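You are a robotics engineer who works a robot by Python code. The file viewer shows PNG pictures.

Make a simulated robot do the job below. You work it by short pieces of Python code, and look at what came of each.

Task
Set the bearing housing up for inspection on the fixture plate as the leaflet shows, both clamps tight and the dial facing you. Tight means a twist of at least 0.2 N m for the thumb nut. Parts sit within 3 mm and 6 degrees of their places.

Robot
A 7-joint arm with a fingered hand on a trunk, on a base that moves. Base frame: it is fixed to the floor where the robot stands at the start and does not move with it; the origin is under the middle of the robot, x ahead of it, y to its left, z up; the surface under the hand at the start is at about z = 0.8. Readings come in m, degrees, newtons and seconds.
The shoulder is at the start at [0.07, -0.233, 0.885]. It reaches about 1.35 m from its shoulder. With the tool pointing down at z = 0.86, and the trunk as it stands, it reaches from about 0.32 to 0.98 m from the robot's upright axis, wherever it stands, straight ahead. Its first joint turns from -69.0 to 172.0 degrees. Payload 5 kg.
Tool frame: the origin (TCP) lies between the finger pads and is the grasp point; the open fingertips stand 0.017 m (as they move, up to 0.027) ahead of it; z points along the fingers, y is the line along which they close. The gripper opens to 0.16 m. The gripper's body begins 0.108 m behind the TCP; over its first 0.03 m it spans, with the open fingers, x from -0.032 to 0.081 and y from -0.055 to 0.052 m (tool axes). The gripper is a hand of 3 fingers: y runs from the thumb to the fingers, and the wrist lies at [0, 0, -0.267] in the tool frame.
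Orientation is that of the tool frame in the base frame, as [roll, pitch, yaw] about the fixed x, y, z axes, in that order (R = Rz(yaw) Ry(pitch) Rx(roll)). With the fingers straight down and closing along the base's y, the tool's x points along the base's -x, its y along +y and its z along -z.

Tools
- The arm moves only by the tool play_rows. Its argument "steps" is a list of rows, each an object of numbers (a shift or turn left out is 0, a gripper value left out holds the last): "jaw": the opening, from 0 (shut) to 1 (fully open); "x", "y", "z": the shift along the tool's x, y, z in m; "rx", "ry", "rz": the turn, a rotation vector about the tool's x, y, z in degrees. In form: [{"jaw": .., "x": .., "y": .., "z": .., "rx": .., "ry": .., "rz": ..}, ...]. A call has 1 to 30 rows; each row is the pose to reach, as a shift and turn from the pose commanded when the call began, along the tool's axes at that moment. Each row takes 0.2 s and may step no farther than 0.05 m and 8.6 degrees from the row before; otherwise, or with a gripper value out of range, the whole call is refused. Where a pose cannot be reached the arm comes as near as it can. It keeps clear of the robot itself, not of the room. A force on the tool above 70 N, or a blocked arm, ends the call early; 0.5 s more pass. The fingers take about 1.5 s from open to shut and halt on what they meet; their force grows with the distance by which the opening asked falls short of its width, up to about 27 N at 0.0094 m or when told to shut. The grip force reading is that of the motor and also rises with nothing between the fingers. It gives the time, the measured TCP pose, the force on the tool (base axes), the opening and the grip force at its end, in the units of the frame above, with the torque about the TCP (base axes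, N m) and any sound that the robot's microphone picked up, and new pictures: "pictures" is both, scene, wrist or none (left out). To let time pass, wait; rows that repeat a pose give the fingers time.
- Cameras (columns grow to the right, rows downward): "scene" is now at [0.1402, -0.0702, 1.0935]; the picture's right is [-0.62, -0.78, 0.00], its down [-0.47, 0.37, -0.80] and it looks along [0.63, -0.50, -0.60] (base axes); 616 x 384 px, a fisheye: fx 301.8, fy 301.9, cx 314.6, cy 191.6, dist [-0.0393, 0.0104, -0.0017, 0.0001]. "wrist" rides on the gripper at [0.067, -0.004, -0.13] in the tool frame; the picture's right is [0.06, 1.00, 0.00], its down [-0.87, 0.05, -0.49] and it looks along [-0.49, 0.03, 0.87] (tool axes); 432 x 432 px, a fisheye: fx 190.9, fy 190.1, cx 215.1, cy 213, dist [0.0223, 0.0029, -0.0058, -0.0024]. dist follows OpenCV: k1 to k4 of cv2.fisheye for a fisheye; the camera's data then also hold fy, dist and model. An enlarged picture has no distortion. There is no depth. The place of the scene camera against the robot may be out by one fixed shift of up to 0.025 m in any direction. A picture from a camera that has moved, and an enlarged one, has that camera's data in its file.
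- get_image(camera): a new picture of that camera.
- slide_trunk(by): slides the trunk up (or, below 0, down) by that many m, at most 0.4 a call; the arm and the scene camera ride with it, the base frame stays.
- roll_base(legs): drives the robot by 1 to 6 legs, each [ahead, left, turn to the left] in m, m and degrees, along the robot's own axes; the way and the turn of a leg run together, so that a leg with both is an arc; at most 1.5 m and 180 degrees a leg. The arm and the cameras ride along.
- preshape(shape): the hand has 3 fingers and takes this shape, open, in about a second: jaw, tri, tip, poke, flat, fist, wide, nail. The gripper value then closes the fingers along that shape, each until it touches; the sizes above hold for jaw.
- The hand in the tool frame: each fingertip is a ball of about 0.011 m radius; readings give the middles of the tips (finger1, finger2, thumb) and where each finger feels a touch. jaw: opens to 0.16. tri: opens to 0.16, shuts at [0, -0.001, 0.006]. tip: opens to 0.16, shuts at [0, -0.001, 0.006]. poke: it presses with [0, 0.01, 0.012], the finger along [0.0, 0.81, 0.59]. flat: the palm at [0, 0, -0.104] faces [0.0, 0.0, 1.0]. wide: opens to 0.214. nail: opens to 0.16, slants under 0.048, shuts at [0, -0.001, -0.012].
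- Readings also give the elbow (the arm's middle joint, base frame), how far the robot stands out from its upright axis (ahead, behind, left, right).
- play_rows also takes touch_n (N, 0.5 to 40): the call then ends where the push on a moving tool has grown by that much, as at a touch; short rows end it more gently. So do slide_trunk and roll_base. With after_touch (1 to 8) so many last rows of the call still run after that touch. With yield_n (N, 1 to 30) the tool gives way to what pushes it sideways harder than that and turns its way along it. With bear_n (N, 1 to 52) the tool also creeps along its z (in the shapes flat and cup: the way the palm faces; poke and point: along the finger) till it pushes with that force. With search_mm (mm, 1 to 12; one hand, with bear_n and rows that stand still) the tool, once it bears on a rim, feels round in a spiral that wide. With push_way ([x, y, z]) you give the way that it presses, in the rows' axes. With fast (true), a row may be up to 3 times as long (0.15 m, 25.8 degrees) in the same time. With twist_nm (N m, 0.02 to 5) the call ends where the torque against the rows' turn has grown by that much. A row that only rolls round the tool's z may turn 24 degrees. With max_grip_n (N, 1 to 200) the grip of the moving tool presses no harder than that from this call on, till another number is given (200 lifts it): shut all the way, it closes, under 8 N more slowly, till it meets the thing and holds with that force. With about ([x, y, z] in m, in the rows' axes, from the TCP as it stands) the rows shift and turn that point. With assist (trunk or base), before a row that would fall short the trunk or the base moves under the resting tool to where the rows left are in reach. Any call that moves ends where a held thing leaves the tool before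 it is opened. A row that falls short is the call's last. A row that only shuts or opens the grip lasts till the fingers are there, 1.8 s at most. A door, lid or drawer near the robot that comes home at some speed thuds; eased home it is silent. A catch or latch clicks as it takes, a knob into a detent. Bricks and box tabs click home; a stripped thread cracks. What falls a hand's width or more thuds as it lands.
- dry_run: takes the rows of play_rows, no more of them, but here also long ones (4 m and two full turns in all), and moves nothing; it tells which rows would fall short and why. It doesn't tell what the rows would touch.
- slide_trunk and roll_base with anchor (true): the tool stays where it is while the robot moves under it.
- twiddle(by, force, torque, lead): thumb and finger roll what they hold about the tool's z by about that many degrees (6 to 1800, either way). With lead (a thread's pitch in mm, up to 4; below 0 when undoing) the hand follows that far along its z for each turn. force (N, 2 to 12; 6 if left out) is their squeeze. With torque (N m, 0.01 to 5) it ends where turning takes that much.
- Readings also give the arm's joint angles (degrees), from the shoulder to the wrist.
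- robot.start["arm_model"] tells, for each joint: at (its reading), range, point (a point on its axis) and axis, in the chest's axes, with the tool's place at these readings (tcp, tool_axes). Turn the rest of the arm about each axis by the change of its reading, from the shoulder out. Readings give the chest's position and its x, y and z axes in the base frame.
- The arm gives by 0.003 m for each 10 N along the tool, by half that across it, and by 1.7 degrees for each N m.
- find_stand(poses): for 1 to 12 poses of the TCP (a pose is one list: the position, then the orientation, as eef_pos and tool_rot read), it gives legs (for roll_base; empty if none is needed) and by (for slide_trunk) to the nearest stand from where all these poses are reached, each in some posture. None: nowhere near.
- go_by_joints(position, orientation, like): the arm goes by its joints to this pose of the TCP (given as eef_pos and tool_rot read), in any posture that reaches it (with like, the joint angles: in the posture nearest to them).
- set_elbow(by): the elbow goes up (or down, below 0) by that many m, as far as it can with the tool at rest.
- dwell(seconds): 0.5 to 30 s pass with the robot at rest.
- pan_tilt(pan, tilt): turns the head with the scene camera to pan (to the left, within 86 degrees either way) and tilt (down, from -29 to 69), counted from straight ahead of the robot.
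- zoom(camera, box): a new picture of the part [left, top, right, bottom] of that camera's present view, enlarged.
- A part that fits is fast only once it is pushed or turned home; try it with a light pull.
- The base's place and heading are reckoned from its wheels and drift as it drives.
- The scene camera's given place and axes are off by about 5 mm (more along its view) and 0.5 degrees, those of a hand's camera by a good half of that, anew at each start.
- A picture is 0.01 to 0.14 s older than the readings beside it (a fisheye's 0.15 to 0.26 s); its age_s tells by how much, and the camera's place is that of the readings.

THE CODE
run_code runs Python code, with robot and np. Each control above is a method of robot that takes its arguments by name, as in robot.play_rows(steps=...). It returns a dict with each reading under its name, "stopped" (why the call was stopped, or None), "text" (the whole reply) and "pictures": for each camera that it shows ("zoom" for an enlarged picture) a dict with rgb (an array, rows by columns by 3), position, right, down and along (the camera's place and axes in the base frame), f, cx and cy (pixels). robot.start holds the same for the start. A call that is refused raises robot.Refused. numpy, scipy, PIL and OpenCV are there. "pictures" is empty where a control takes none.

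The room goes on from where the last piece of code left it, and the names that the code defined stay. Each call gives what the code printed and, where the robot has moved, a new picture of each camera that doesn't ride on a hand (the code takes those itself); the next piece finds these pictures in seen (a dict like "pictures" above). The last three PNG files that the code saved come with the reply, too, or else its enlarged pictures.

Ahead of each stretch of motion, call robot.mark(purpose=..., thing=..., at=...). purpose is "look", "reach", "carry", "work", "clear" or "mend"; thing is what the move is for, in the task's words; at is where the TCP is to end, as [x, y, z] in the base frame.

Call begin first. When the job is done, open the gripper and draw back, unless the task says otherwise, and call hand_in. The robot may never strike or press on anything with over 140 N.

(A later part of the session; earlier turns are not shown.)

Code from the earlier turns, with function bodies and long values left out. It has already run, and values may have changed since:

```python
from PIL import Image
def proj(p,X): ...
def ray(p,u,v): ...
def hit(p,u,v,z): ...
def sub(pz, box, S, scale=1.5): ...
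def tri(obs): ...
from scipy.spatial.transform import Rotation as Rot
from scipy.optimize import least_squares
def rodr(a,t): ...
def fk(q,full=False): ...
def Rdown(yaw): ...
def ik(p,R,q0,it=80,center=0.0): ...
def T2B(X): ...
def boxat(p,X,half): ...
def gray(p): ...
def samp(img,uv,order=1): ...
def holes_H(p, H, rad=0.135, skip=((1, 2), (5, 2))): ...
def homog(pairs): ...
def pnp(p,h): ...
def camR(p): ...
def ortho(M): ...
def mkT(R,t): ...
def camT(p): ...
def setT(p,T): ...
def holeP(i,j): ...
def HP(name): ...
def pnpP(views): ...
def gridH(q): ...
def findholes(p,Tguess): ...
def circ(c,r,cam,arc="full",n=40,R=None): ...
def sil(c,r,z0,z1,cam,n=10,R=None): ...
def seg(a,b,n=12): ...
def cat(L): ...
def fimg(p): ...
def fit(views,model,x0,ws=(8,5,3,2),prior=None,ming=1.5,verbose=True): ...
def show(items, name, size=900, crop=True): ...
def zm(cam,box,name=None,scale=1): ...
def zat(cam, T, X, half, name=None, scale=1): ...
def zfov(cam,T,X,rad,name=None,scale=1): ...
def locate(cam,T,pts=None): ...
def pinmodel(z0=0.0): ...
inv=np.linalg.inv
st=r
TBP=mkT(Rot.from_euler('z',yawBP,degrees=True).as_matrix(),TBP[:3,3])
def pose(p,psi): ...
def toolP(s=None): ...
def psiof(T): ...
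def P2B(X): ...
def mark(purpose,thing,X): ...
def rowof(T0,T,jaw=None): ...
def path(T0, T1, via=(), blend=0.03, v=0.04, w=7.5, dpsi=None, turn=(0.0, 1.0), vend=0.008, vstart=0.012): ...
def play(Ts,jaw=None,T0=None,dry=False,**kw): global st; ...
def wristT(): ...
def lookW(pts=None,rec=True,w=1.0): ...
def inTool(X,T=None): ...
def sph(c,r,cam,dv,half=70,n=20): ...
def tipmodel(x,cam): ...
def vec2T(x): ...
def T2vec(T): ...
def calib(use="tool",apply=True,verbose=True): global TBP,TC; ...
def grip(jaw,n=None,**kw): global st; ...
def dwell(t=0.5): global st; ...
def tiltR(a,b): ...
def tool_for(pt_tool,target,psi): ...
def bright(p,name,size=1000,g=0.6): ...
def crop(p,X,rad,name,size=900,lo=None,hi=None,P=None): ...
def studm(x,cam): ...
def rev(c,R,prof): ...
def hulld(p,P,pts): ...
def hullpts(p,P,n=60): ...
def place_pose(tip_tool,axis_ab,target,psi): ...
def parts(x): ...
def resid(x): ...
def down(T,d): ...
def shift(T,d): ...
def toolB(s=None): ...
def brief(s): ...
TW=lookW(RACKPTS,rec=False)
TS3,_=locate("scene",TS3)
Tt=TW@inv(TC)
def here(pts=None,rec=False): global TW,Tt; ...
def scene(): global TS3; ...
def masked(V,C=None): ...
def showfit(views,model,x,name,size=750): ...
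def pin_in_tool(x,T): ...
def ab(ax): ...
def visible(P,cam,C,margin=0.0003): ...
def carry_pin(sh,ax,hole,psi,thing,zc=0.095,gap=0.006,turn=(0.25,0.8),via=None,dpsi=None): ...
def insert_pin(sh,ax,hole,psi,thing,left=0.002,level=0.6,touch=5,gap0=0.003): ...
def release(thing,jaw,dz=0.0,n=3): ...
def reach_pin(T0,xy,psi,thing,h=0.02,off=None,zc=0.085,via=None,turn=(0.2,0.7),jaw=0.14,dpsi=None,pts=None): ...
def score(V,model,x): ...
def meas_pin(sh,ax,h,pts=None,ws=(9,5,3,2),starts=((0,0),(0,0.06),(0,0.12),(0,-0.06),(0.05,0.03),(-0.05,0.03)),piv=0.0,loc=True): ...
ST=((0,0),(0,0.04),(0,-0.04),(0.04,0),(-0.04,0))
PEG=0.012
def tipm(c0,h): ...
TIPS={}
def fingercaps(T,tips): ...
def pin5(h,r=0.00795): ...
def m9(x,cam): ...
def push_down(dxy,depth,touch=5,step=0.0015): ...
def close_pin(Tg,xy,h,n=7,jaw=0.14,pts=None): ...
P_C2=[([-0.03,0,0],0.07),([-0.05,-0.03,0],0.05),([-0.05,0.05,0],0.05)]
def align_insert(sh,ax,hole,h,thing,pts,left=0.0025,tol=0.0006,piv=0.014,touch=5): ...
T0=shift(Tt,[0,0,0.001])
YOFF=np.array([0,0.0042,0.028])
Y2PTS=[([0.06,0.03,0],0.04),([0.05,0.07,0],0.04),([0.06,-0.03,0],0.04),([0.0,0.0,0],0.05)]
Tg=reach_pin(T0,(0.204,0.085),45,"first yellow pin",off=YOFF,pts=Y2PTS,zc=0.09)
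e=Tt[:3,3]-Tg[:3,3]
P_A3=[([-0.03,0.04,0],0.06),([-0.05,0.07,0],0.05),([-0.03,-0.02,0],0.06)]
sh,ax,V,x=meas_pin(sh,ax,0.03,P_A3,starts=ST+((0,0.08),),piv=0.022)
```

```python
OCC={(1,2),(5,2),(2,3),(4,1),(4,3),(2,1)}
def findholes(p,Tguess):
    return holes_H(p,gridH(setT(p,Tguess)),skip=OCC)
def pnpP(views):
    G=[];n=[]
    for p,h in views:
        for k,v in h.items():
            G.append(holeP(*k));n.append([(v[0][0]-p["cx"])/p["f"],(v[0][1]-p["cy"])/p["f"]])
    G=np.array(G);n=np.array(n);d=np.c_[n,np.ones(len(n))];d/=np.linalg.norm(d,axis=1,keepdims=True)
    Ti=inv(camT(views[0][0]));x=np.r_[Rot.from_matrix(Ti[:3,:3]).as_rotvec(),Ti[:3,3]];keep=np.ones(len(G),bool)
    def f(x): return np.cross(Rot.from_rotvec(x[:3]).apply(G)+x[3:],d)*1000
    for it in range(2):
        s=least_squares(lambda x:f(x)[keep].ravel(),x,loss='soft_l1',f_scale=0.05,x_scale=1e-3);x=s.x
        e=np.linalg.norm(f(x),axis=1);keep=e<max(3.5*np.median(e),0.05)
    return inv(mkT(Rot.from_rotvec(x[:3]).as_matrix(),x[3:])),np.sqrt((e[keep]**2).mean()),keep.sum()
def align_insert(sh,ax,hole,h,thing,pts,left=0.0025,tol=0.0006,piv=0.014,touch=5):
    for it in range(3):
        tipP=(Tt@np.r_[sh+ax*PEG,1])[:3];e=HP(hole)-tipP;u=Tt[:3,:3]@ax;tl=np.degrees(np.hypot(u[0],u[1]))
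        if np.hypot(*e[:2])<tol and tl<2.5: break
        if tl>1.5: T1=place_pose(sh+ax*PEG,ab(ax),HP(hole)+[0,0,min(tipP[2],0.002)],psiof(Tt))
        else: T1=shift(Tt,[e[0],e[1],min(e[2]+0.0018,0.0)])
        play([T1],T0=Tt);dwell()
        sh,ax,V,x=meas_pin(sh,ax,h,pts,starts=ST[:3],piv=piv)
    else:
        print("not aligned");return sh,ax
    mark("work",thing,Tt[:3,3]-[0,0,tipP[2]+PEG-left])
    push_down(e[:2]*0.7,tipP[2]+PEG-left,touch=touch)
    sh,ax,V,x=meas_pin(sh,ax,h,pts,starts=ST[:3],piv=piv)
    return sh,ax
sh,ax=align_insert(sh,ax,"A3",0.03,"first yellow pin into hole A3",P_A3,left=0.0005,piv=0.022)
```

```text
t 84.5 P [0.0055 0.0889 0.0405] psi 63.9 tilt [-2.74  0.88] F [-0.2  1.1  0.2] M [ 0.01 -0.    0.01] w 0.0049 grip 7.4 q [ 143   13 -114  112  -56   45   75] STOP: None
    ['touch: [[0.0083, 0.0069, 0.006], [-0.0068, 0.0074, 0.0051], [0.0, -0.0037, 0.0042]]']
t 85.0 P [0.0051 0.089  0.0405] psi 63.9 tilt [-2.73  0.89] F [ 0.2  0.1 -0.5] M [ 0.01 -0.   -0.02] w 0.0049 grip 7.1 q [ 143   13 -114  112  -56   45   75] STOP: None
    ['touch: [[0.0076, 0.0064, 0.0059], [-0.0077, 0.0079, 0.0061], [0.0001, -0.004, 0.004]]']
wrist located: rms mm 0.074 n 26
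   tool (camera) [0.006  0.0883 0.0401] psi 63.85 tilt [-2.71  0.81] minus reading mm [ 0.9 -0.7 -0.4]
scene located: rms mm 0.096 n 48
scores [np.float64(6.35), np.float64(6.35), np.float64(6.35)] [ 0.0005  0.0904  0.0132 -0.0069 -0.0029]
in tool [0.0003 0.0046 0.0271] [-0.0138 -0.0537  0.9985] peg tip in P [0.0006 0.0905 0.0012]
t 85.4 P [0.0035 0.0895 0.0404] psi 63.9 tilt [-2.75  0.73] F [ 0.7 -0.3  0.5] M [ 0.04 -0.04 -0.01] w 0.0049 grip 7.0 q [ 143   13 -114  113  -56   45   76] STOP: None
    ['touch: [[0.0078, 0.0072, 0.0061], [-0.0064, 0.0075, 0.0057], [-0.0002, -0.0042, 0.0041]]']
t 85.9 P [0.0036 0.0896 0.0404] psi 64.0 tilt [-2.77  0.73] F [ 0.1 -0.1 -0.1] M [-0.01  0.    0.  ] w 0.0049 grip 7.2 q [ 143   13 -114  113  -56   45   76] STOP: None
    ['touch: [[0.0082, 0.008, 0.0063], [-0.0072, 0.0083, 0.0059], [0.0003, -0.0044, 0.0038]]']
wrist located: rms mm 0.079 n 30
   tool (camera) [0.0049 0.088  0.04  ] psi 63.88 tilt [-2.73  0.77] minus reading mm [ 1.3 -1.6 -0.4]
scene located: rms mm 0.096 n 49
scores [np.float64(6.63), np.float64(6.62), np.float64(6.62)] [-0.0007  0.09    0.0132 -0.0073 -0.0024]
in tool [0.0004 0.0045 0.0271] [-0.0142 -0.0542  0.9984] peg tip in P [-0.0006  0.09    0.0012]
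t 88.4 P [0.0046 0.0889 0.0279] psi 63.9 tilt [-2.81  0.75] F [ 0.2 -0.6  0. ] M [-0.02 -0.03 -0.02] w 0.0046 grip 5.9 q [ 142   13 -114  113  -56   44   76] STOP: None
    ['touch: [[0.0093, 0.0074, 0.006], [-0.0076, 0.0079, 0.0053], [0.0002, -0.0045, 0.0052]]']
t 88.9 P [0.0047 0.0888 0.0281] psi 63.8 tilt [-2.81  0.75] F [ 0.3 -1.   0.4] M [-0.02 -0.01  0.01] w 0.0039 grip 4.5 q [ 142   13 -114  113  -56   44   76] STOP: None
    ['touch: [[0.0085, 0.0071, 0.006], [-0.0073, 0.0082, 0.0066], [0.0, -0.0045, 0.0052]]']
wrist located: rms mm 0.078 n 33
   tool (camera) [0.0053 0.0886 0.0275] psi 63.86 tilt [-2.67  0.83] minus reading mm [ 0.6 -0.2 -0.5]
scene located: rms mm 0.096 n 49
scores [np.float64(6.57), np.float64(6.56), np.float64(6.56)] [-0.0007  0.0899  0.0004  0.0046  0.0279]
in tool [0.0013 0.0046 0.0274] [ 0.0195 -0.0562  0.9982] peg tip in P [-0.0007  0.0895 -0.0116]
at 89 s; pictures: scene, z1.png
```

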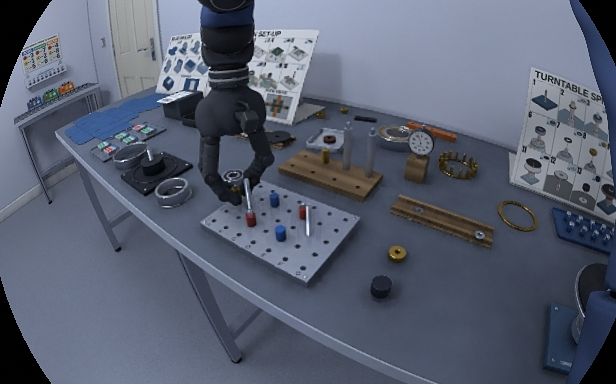

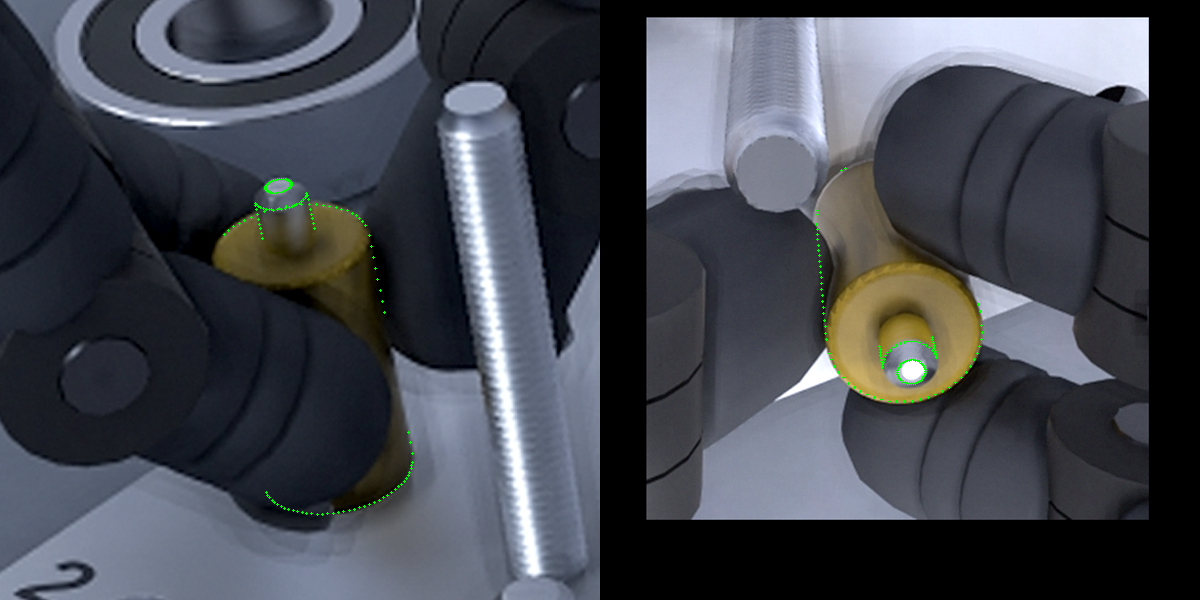

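```python
OCC.add((0,2))
mark("clear","first yellow pin",Tt[:3,3]+[0,0,0.065])
play([Tt],[0.14],T0=Tt);print(st["fingertips"])
Y1PTS=[([0.06,0.0,0],0.04),([0.05,0.06,0],0.04),([0.06,-0.06,0],0.04),([0.0,-0.01,0],0.05)]
Tg=reach_pin(Tt,(0.204,0.035),45,"second yellow pin",off=YOFF,pts=Y1PTS,zc=0.09,via=[[0.17,0.05,0.09]])
e=Tt[:3,3]-Tg[:3,3]
if np.abs(e).max()<0.003: sh,ax,V,x=close_pin(Tg,(0.204,0.035),0.03,pts=Y1PTS)
```

```text
t 89.9 P [0.0038 0.0905 0.0257] psi 63.9 tilt [-2.73  0.9 ] F [ 0.2 -0.6  0.2] M [-0.02 -0.01  0.  ] w 0.0226 grip 0.0 q [ 142   13 -114  113  -56   43   76] STOP: None
[[0.0148, 0.0221, 0.0069], [-0.0153, 0.0223, 0.0068], [0.0003, -0.0228, 0.0052]]
t 92.8 P [0.2069 0.0312 0.0259] psi 45.2 tilt [-0.32 -0.17] F [0.5 0.3 0.2] M [0. 0. 0.] w 0.0226 grip 0.1 q [ 141   21 -125  105  -65   42   70] STOP: None
t 93.3 P [0.2066 0.0315 0.026 ] psi 45.2 tilt [-0.3  -0.12] F [ 0.2 -0.3  0.4] M [ 0.03 -0.    0.01] w 0.0226 grip 0.1 q [ 141   21 -125  105  -65   42   70] STOP: None
wrist located: rms mm 0.026 n 46
   tool (camera) [0.2064 0.0314 0.0268] psi 45.14 tilt [-0.29 -0.09] minus reading mm [-0.1 -0.1  0.8]
err mm [-0.6 -0.7 -1.2]
t 94.8 P [0.207  0.0341 0.0268] psi 45.3 tilt [-0.35 -0.12] F [-0.1  0.2 -0.6] M [-0.02 -0.01  0.  ] w 0.0022 grip 4.9 q [ 141   21 -125  105  -65   42   70] STOP: None
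    ['touch: [[0.0078, 0.0083, 0.0052], [-0.0068, 0.0083, 0.0073], [0.0002, -0.0025, 0.0047]]']
[[0.0142, 0.0105, 0.0063], [-0.0157, 0.0108, 0.0058], [-0.0002, -0.0121, 0.0044]]
wrist located: rms mm 0.014 n 46
   tool (camera) [0.2071 0.0322 0.0273] psi 45.13 tilt [-0.3  -0.09] minus reading mm [ 0.2 -2.   0.5]
scene located: rms mm 0.096 n 49
scores [np.float64(5.72), np.float64(5.72), np.float64(4.24), np.float64(4.08), np.float64(3.53), np.float64(3.53)] [ 0.2033  0.0349  0.0003 -0.0031 -0.0025]
in tool [0.0006 0.0045 0.027 ] [-0.0088 -0.0031  1.    ] peg tip in P [ 0.2034  0.0349 -0.0117]
at 95 s; pictures: scene, z1.png
```

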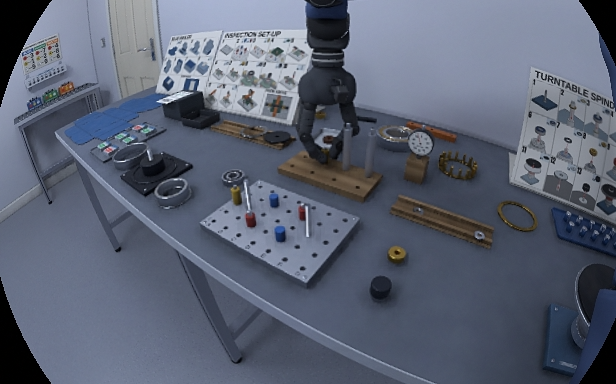

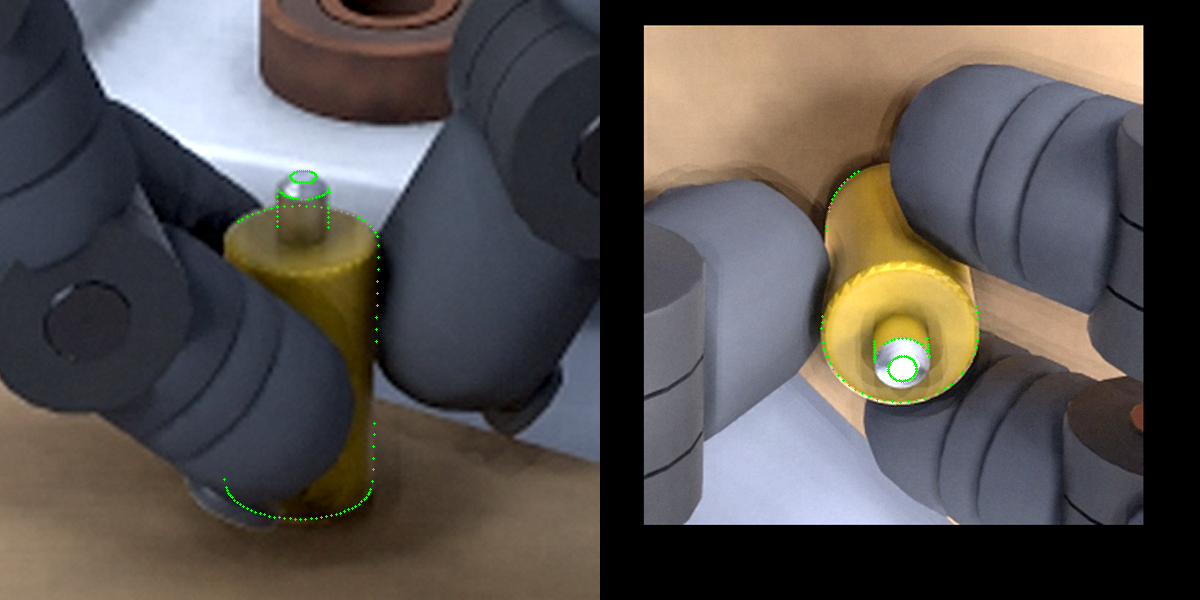

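```python
ax0=np.array([-0.01,-0.04,0.999]);sh0=np.array([0.0005,0.0045,0.0268])
tip=sh0+ax0*PEG;Tg=place_pose(tip,ab(ax0),HP("G3")+[0,0,0.004],116)
mark("carry","second yellow pin to hole G3",Tg[:3,3]-[0,0,0.016])
p0=Tt[:3,3]
Ts=path(Tt,Tg,via=[[p0[0],p0[1],0.112],[0.14,0.025,0.112],[Tg[0,3],Tg[1,3],0.112]],blend=0.03,v=0.03,turn=(0.28,0.78),vstart=0.004,vend=0.003)
play(Ts,T0=Tt);dwell()
P_G3=[([0.03,-0.06,0],0.05),([-0.03,-0.06,0],0.05),([0.0,0.0,0],0.07)]
sh,ax,V,x=meas_pin(sh0,ax0,0.03,P_G3,starts=ST+((0,0.08),),piv=0.022)
```

```text
t 99.2 P [ 0.0042 -0.0845  0.0426] psi 115.9 tilt [-1.97 -1.34] F [ 0.3  1.3 -0.9] M [-0.04  0.01 -0.04] w 0.0019 grip 5.3 q [ 150   27 -113  131  -58   46   26] STOP: None
    ['touch: [[0.0072, 0.0085, 0.0053], [-0.0073, 0.0085, 0.006], [-0.0003, -0.0025, 0.0046]]']
t 99.7 P [ 0.0044 -0.0842  0.0424] psi 115.9 tilt [-1.98 -1.34] F [-0.1 -0.2 -0.6] M [-0.02  0.01  0.01] w 0.0019 grip 4.7 q [ 150   27 -113  131  -58   46   26] STOP: None
    ['touch: [[0.008, 0.0084, 0.0059], [-0.0065, 0.0076, 0.0064], [0.0004, -0.0026, 0.0045]]']
wrist located: rms mm 0.012 n 13
   tool (camera) [ 0.0045 -0.0844  0.042 ] psi 115.87 tilt [-1.94 -1.32] minus reading mm [ 0.  -0.2 -0.4]
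scene located: rms mm 0.079 n 38
scores [np.float64(8.27), np.float64(8.26), np.float64(8.26), np.float64(5.34), np.float64(5.34), np.float64(5.31)] [-0.0005 -0.0877  0.0153 -0.0285 -0.0067]
in tool [0.0007 0.0048 0.0269] [ 0.0006 -0.0691  0.9976] peg tip in P [-0.0001 -0.0876  0.0033]
at 100 s; pictures: scene, z1.png
```

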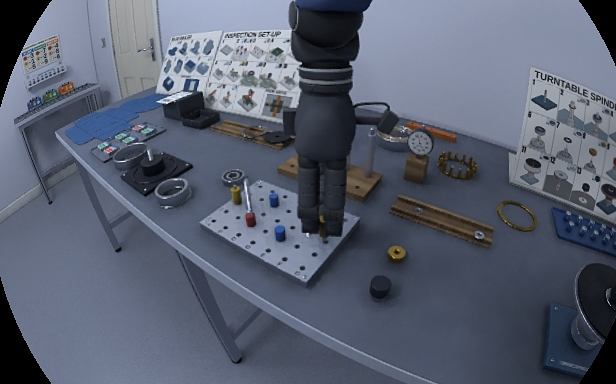

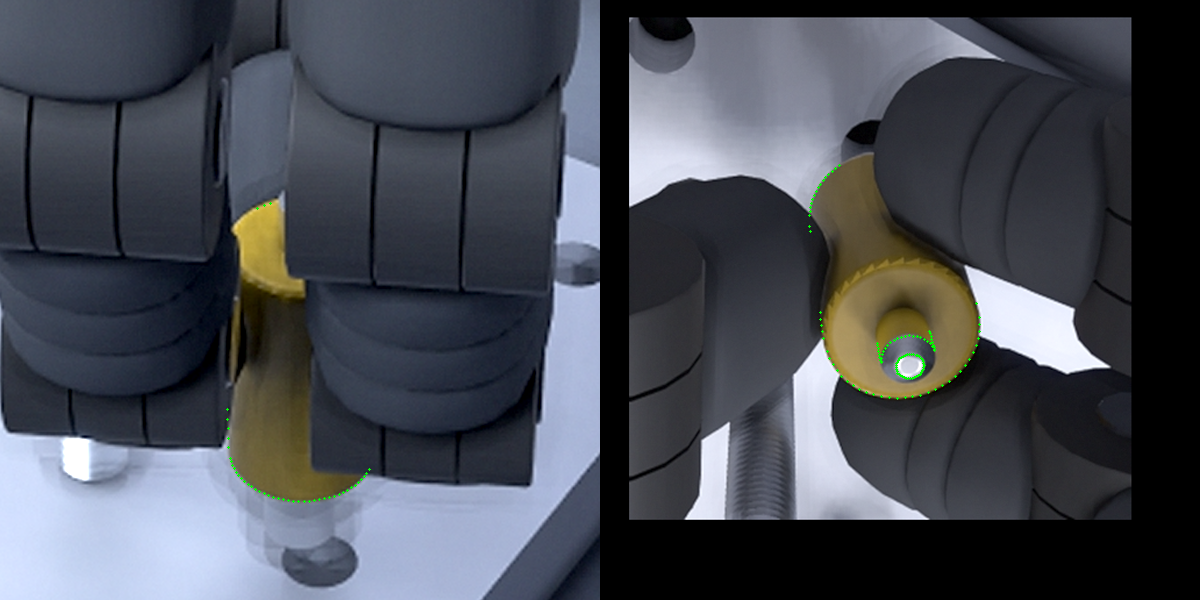

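```python
sh,ax=align_insert(sh,ax,"G3",0.03,"second yellow pin into hole G3",P_G3,left=0.0005,piv=0.022,tol=0.0008)
```

```text
t 100.4 P [ 0.005  -0.0874  0.0406] psi 116.0 tilt [-3.66 -1.8 ] F [ 1.5 -0.7  0.4] M [ 0.02  0.03 -0.  ] w 0.0019 grip 4.6 q [ 149   28 -113  130  -58   47   25] STOP: None
    ['touch: [[0.0078, 0.0077, 0.0059], [-0.0072, 0.0081, 0.0058], [0.0003, -0.0028, 0.0057]]']
t 100.9 P [ 0.0049 -0.0873  0.0407] psi 116.0 tilt [-3.63 -1.81] F [-0.   0.1 -0.3] M [-0.01  0.01 -0.03] w 0.0019 grip 4.6 q [ 149   28 -113  130  -58   47   25] STOP: None
    ['touch: [[0.0085, 0.0075, 0.0055], [-0.0071, 0.0069, 0.0057], [0.0, -0.0027, 0.0044]]']
wrist located: rms mm 0.040 n 14
   tool (camera) [ 0.0051 -0.0865  0.0402] psi 115.91 tilt [-3.55 -1.67] minus reading mm [ 0.2  0.8 -0.4]
scene located: rms mm 0.079 n 38
scores [np.float64(8.0), np.float64(7.99), np.float64(7.99)] [-0.0006 -0.0899  0.0138  0.0004 -0.0022]
in tool [0.0007 0.0048 0.0268] [-0.0013 -0.069   0.9976] peg tip in P [-0.0006 -0.0899  0.0018]
t 103.2 P [ 0.0049 -0.0871  0.0257] psi 116.0 tilt [-3.54 -1.71] F [-0.2 -0.5 -0.4] M [-0.02  0.01  0.  ] w 0.0024 grip 5.0 q [ 148   28 -114  131  -57   45   26] STOP: None
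    ['touch: [[0.0078, 0.0077, 0.006], [-0.0071, 0.0073, 0.0059], [0.0002, -0.0035, 0.0056]]']
t 103.7 P [ 0.0048 -0.0872  0.0257] psi 115.9 tilt [-3.51 -1.7 ] F [0.  0.5 0.1] M [ 0.    0.03 -0.  ] w 0.0024 grip 5.0 q [ 148   28 -114  131  -57   45   26] STOP: None
    ['touch: [[0.0082, 0.0068, 0.0061], [-0.0066, 0.007, 0.0064], [0.0001, -0.0035, 0.0053]]']
wrist located: rms mm 0.035 n 18
   tool (camera) [ 0.0059 -0.0863  0.0265] psi 115.89 tilt [-3.58 -1.73] minus reading mm [1.  0.9 0.8]
scene located: rms mm 0.081 n 38
scores [np.float64(7.23), np.float64(7.23), np.float64(7.18)] [ 0.0003 -0.0897  0.     -0.0008 -0.0005]
in tool [0.0006 0.0047 0.0268] [ 0.     -0.0703  0.9975] peg tip in P [ 0.0003 -0.0897 -0.012 ]
at 104 s; pictures: scene, z1.png
```

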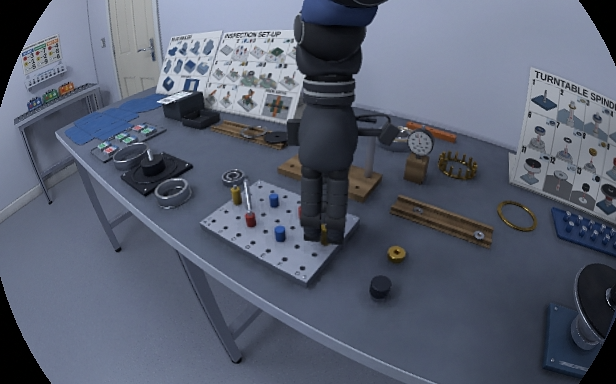

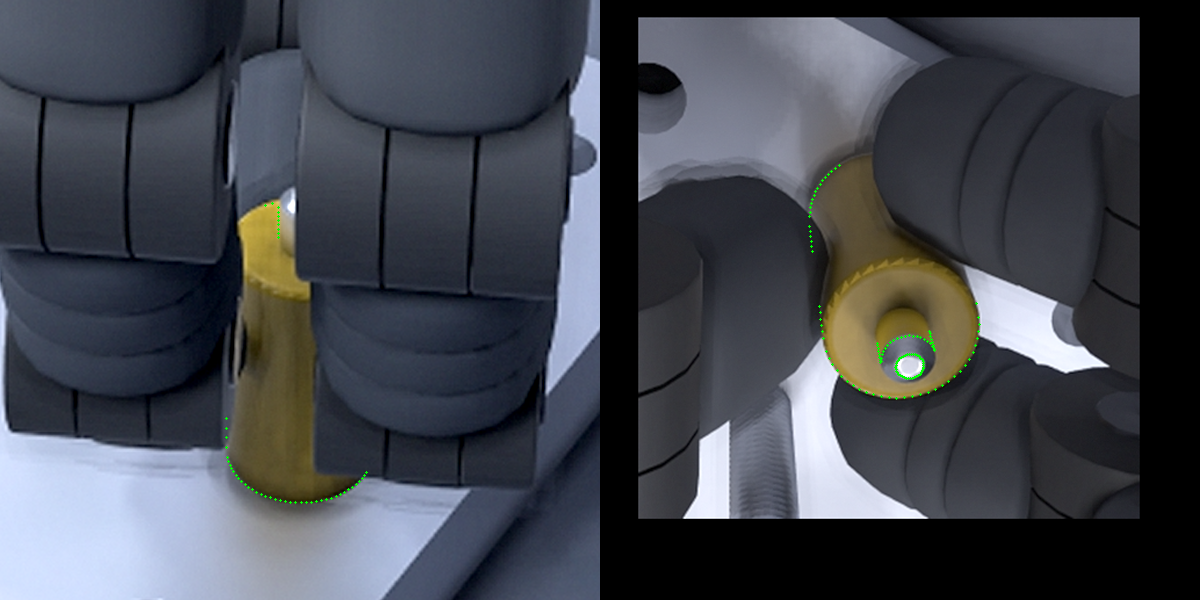

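```python
OCC.add((6,2))
Tg=pose([0.05,-0.17,0.30],90)
mark("clear","second yellow pin",Tg[:3,3])
play([Tt],[0.14],T0=Tt)
p0=Tt[:3,3]
Ts=path(Tt,Tg,via=[[p0[0],p0[1],0.12]],blend=0.04,v=0.04,turn=(0.25,0.9))
play(Ts,[0.14]*4+[0.6]*(len(Ts)-4),T0=Tt);dwell()
here([([0,0,0],0.10),([0,-0.04,0],0.07)],True);scene()
W=robot.get_image(camera="wrist")["pictures"]["wrist"];bright(W,"w.png",1100,0.7)
print(TBP)
```

```text
t 105.1 P [ 0.0049 -0.0873  0.0257] psi 115.9 tilt [-3.51 -1.7 ] F [0.2 0.1 0.3] M [ 0.03 -0.04 -0.  ] w 0.0227 grip 0.0 q [ 148   28 -114  131  -57   45   26] STOP: None
t 107.4 P [ 0.0438 -0.1614  0.281 ] psi 90.0 tilt [-0.14  0.25] F [ 0.6 -0.6 -0. ] M [-0.01  0.01 -0.02] w 0.095 grip 0.0 q [ 170   29 -119  114  -84   67   16] STOP: None
    ['out of reach, approached as far as the arm can: row 9 (row 9: joint 1, 5 at its end (1 is at the shoulder); short by 0.011 m and 0.0 degrees)']
t 107.9 P [ 0.045  -0.1612  0.2796] psi 90.0 tilt [-0.13  0.14] F [ 0.1  0.2 -0.3] M [-0.01 -0.03  0.  ] w 0.095 grip 0.1 q [ 170   29 -119  114  -84   67   16] STOP: None
wrist located: rms mm 0.034 n 42
   tool (camera) [ 0.0443 -0.1617  0.2795] psi 89.99 tilt [-0.09  0.18] minus reading mm [-0.6 -0.5 -0. ]
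scene located: rms mm 0.056 n 47
[[ 0.8074  0.5901 -0.0004  0.5236]
 [-0.5901  0.8074  0.0001  0.0228]
 [ 0.0004  0.0002  1.      0.8121]
 [ 0.      0.      0.      1.    ]]
at 108 s; pictures: scene, w.png
```

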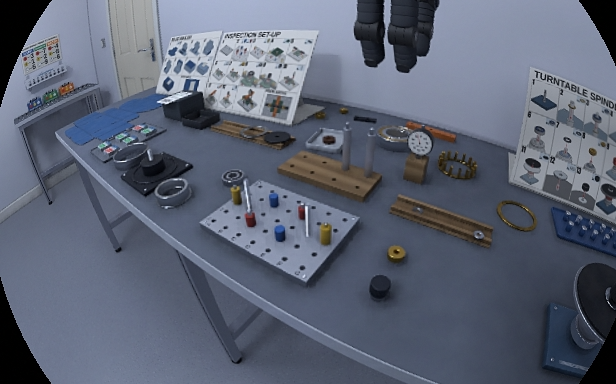

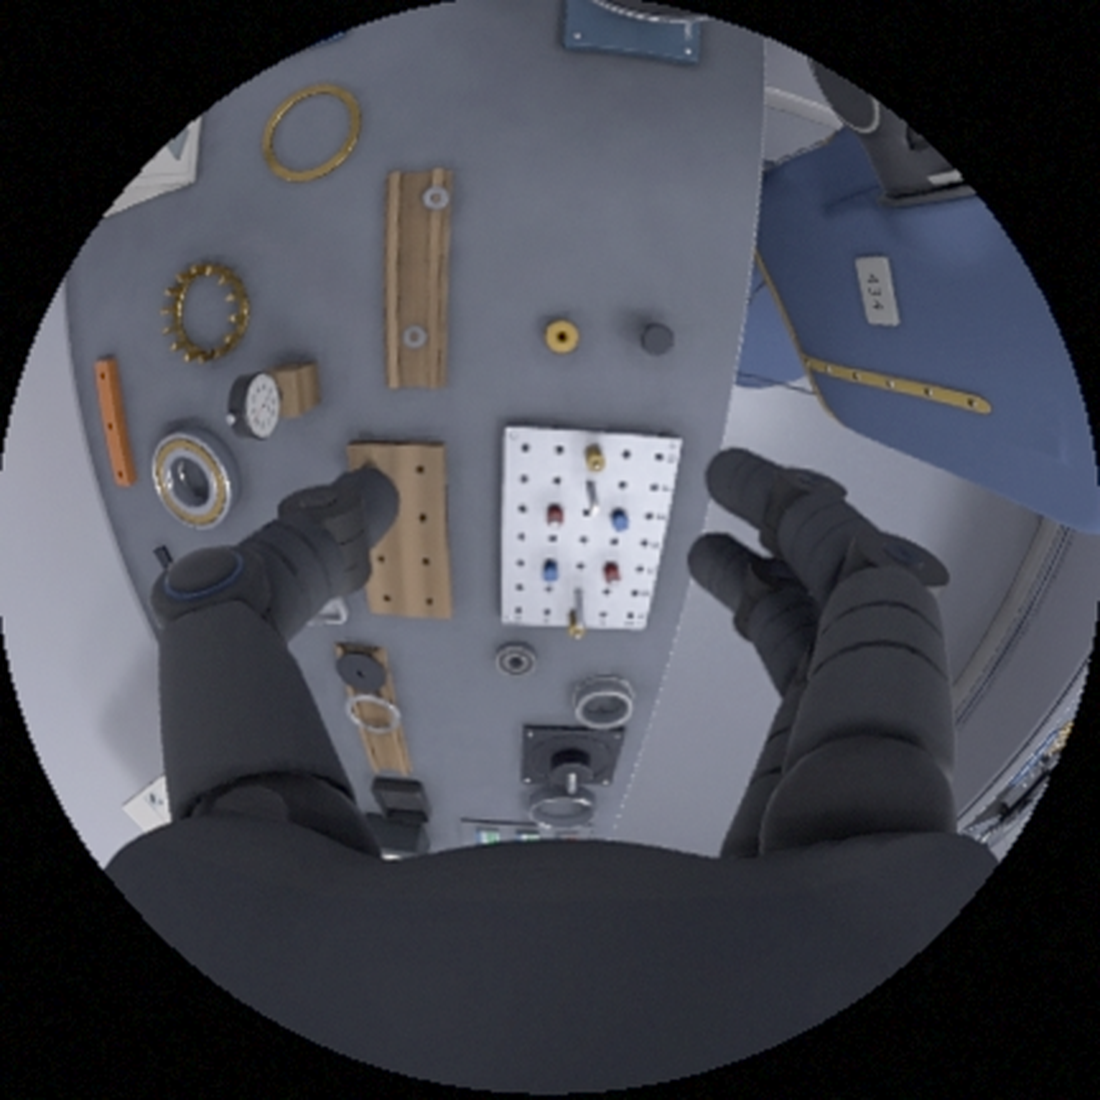

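```python
ZT=-0.012
def pair(X,rad,name,size=650,wr=None):
    V=[zfov("scene",TS3,X,max(rad,0.03)),zfov("wrist",TW,X,rad)]
    C=[crop(p,X,rad,None,size) for p in V];Image.fromarray(np.hstack([c["rgb"] for c in C])).save(name);return V,C
Vn,Cn=pair([0.029,-0.19,-0.005],0.025,"z1.png")
Vp,Cp=pair([-0.05,-0.205,0.005],0.03,"z2.png")
Vw,Cw=pair([0.145,-0.245,-0.005],0.09,"z3.png",800)
```

```text
at 108 s; pictures: z1.png, z2.png, z3.png
```

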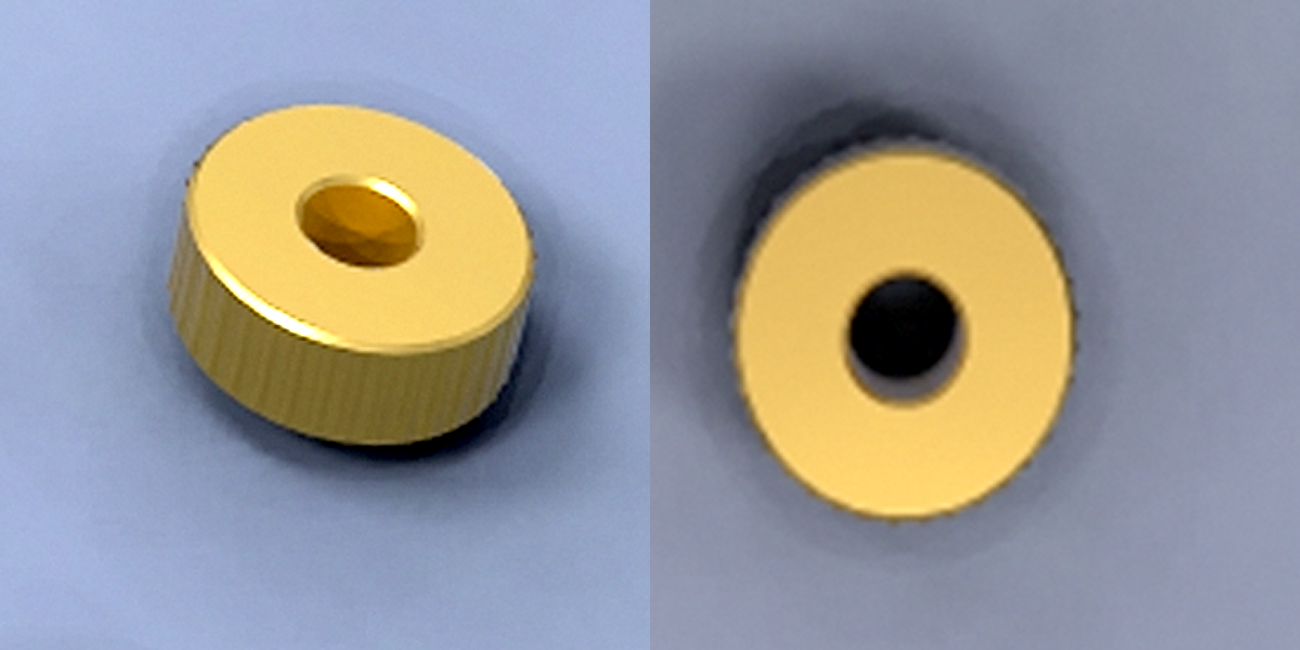

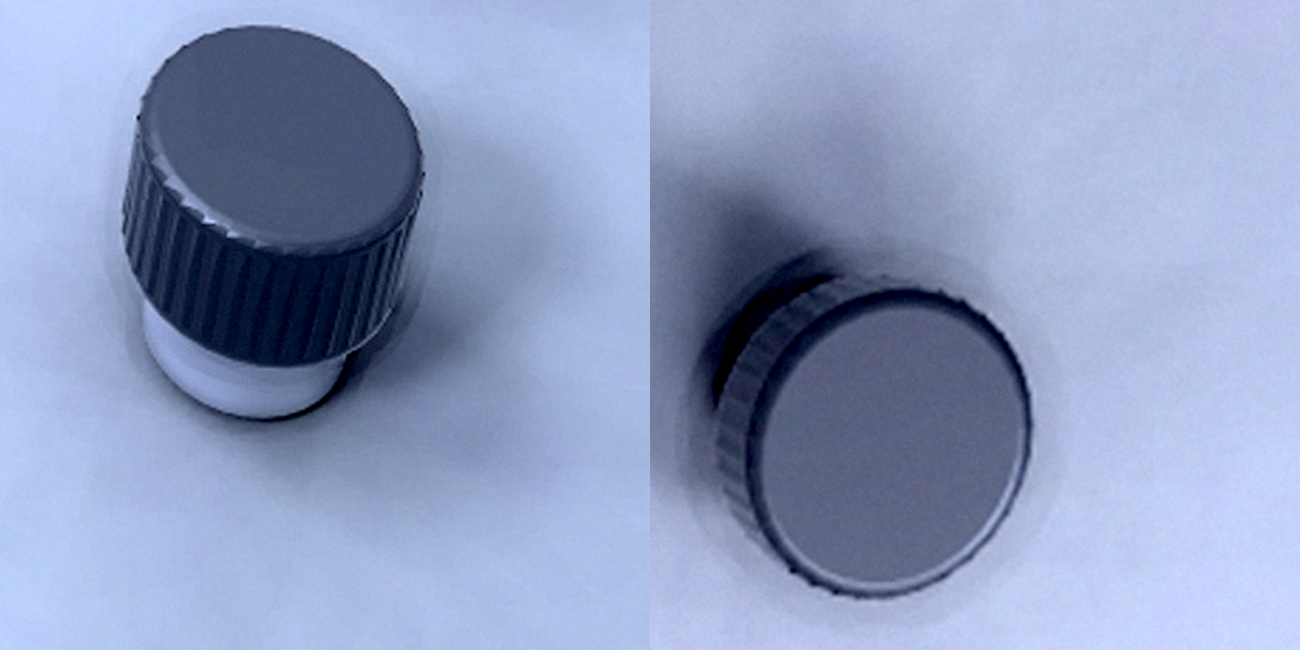

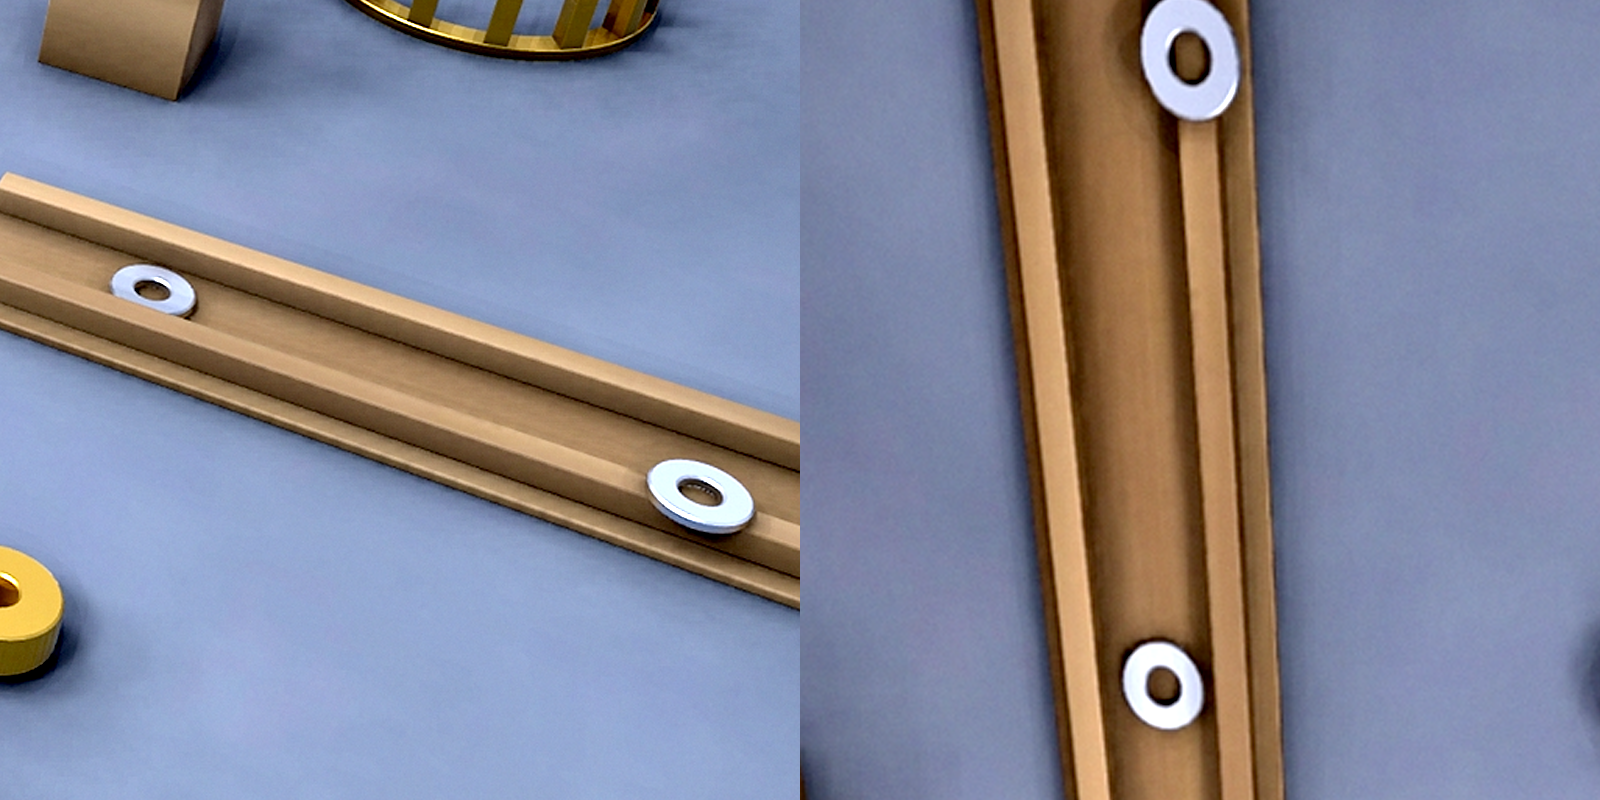

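```python
def tri2(C,a,b):
    sz=C[0]["rgb"].shape[1];X,res=tri([(C[0],a[0],a[1]),(C[1],b[0]-sz,b[1])]);return X,round(res[0]*1000,2)
Xn,_=tri2(Cn,(360,219),(905,337));Xp,_=tri2(Cp,(283,138),(893,445));Xw1,_=tri2(Cw,(153,288),(1163,686));Xw2,_=tri2(Cw,(701,490),(1190,58))
print(Xn,Xp,Xw1,Xw2)
def nutm(x,cam):
    c=np.array(x[:3]);return [circ(c-[0,0,0.0006],x[3]-0.0002,cam,"far"),circ(c,x[4],cam,"full"),sil(c,x[3],-x[5]+0.001,-0.001,cam,n=5),circ(c-[0,0,x[5]],x[3]-0.0002,cam,"near")]
NUT1=fit(Vn,nutm,np.r_[Xn,0.013,0.0047,0.01]);showfit(Vn,nutm,NUT1,"z1.png",500)
def plugm(x,cam):
    c=np.array(x[:3]);return [circ(c-[0,0,0.0008],x[3]-0.0002,cam,"far"),sil(c,x[3],-x[4]+0.001,-0.001,cam,n=7),circ(c-[0,0,x[4]],x[3]-0.0002,cam,"near"),circ(np.r_[c[:2],x[6]],x[5],cam,"near")]
PLUG=fit(Vp[:1]+[Vp[1]],plugm,np.r_[Xp,0.013,0.018,0.0095,-0.0115],ws=(12,8,5,3,2));showfit(Vp,plugm,PLUG,"z2.png",500)
def washm(x,cam):
    c=np.array(x[:3]);return [circ(c,x[3],cam,"far"),circ(c,x[4],cam,"near"),circ(c-[0,0,x[5]],x[3],cam,"near")]
WA=[]
for X in (Xw1,Xw2):
    V=[zfov("scene",TS3,X,0.03),zfov("wrist",TW,X,0.02)];WA.append(fit(V,washm,np.r_[X,0.01,0.0043,0.002],ws=(5,3,2)))
    showfit(V,washm,WA[-1],"z3_%d.png"%len(WA),400)
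Image.fromarray(np.hstack([np.array(Image.open("z3_%d.png"%k)) for k in (1,2)])).save("z3.png")
Image.fromarray(np.vstack([np.array(Image.open("z%d.png"%k)) for k in (1,2)])).save("z4.png")
```

```text
[ 0.0348 -0.1896  0.0012] [-0.0415 -0.1957  0.0164] [ 0.1593 -0.1856 -0.0075] [ 0.1415 -0.3038  0.0005]
  fit inl 0.67 med 0.44 [ 0.0348 -0.1896  0.0005  0.013   0.0043  0.0103]
  fit inl 0.75 med 0.35 [-0.0412 -0.1955  0.0168  0.0131  0.0174  0.0098 -0.0129]
  fit inl 0.81 med 0.24 [ 0.1597 -0.1855 -0.008   0.0096  0.0045  0.0007]
  fit inl 0.82 med 0.30 [ 0.1419 -0.3041 -0.      0.0097  0.0045  0.0027]
at 108 s; pictures: z3_2.png, z3.png, z4.png
```

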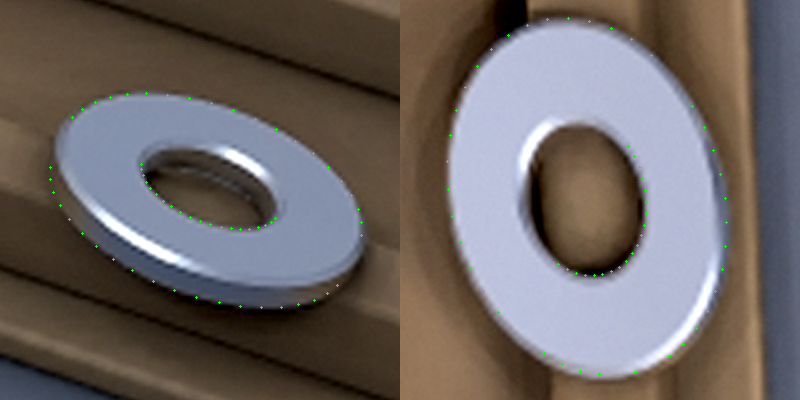

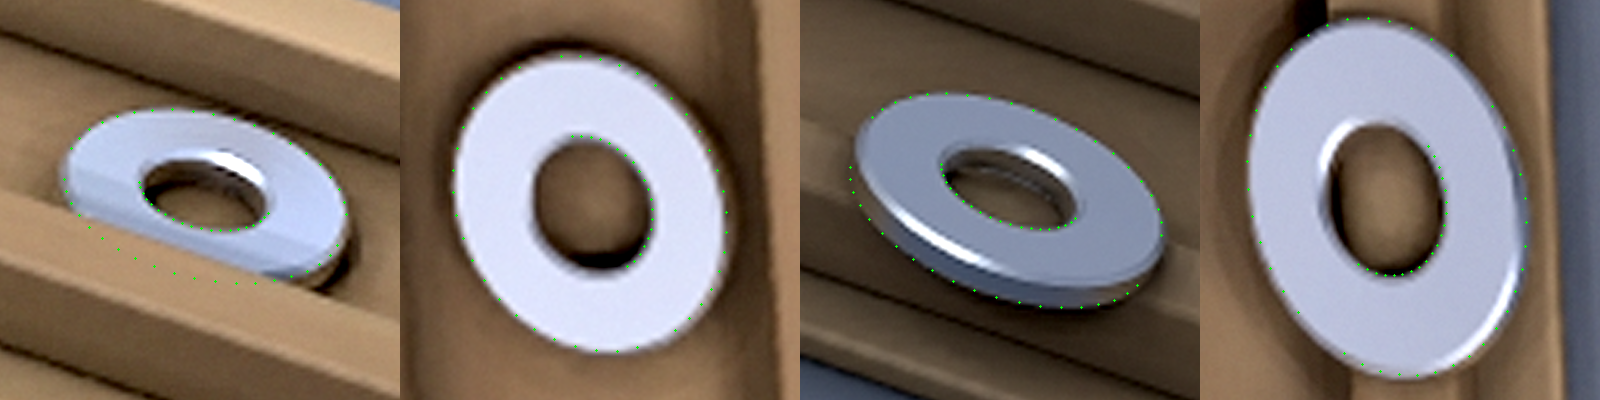

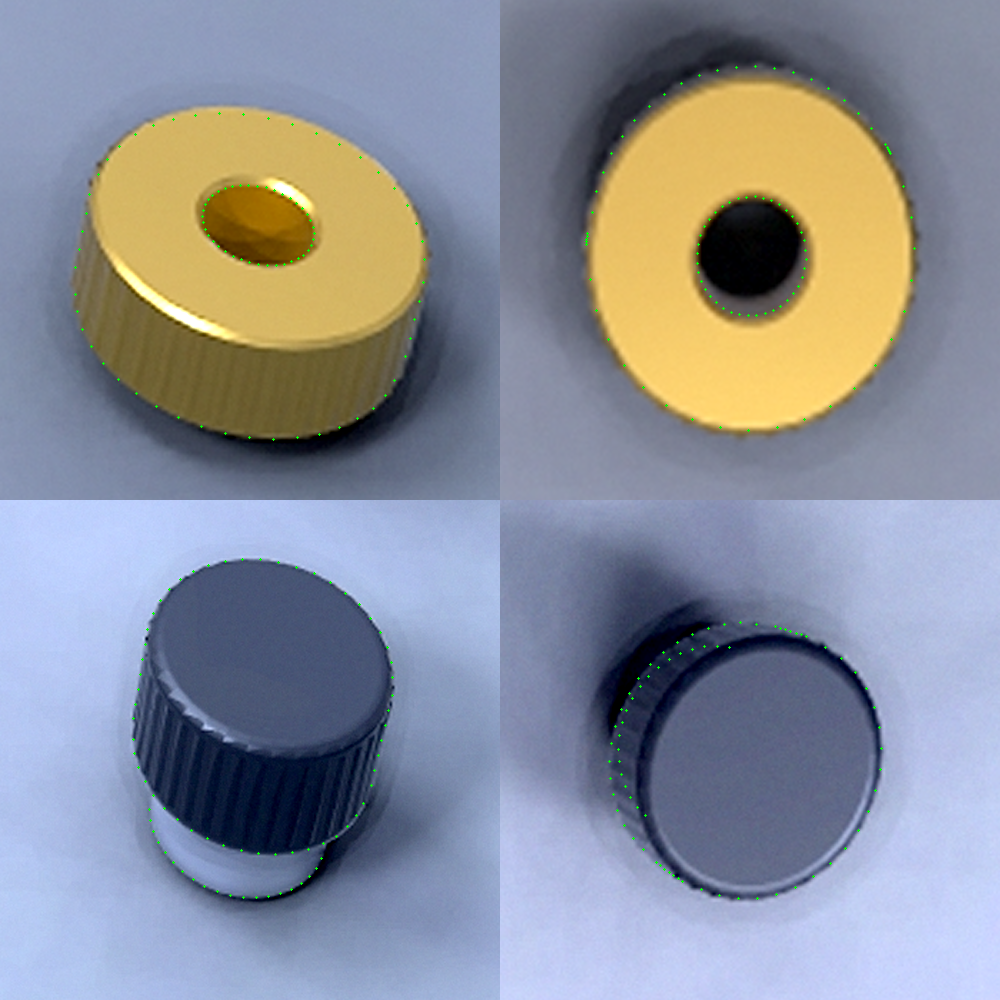

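```python
Vb,Cb=pair([0.056,0.168,-0.005],0.04,"z1.png")
Vd,Cd=pair([0.27,-0.145,0.045],0.08,"z2.png",800)
Vg,Cg=pair([0.54,-0.15,-0.005],0.11,"z3.png",800)
```

```text
at 108 s; pictures: z1.png, z2.png, z3.png
```

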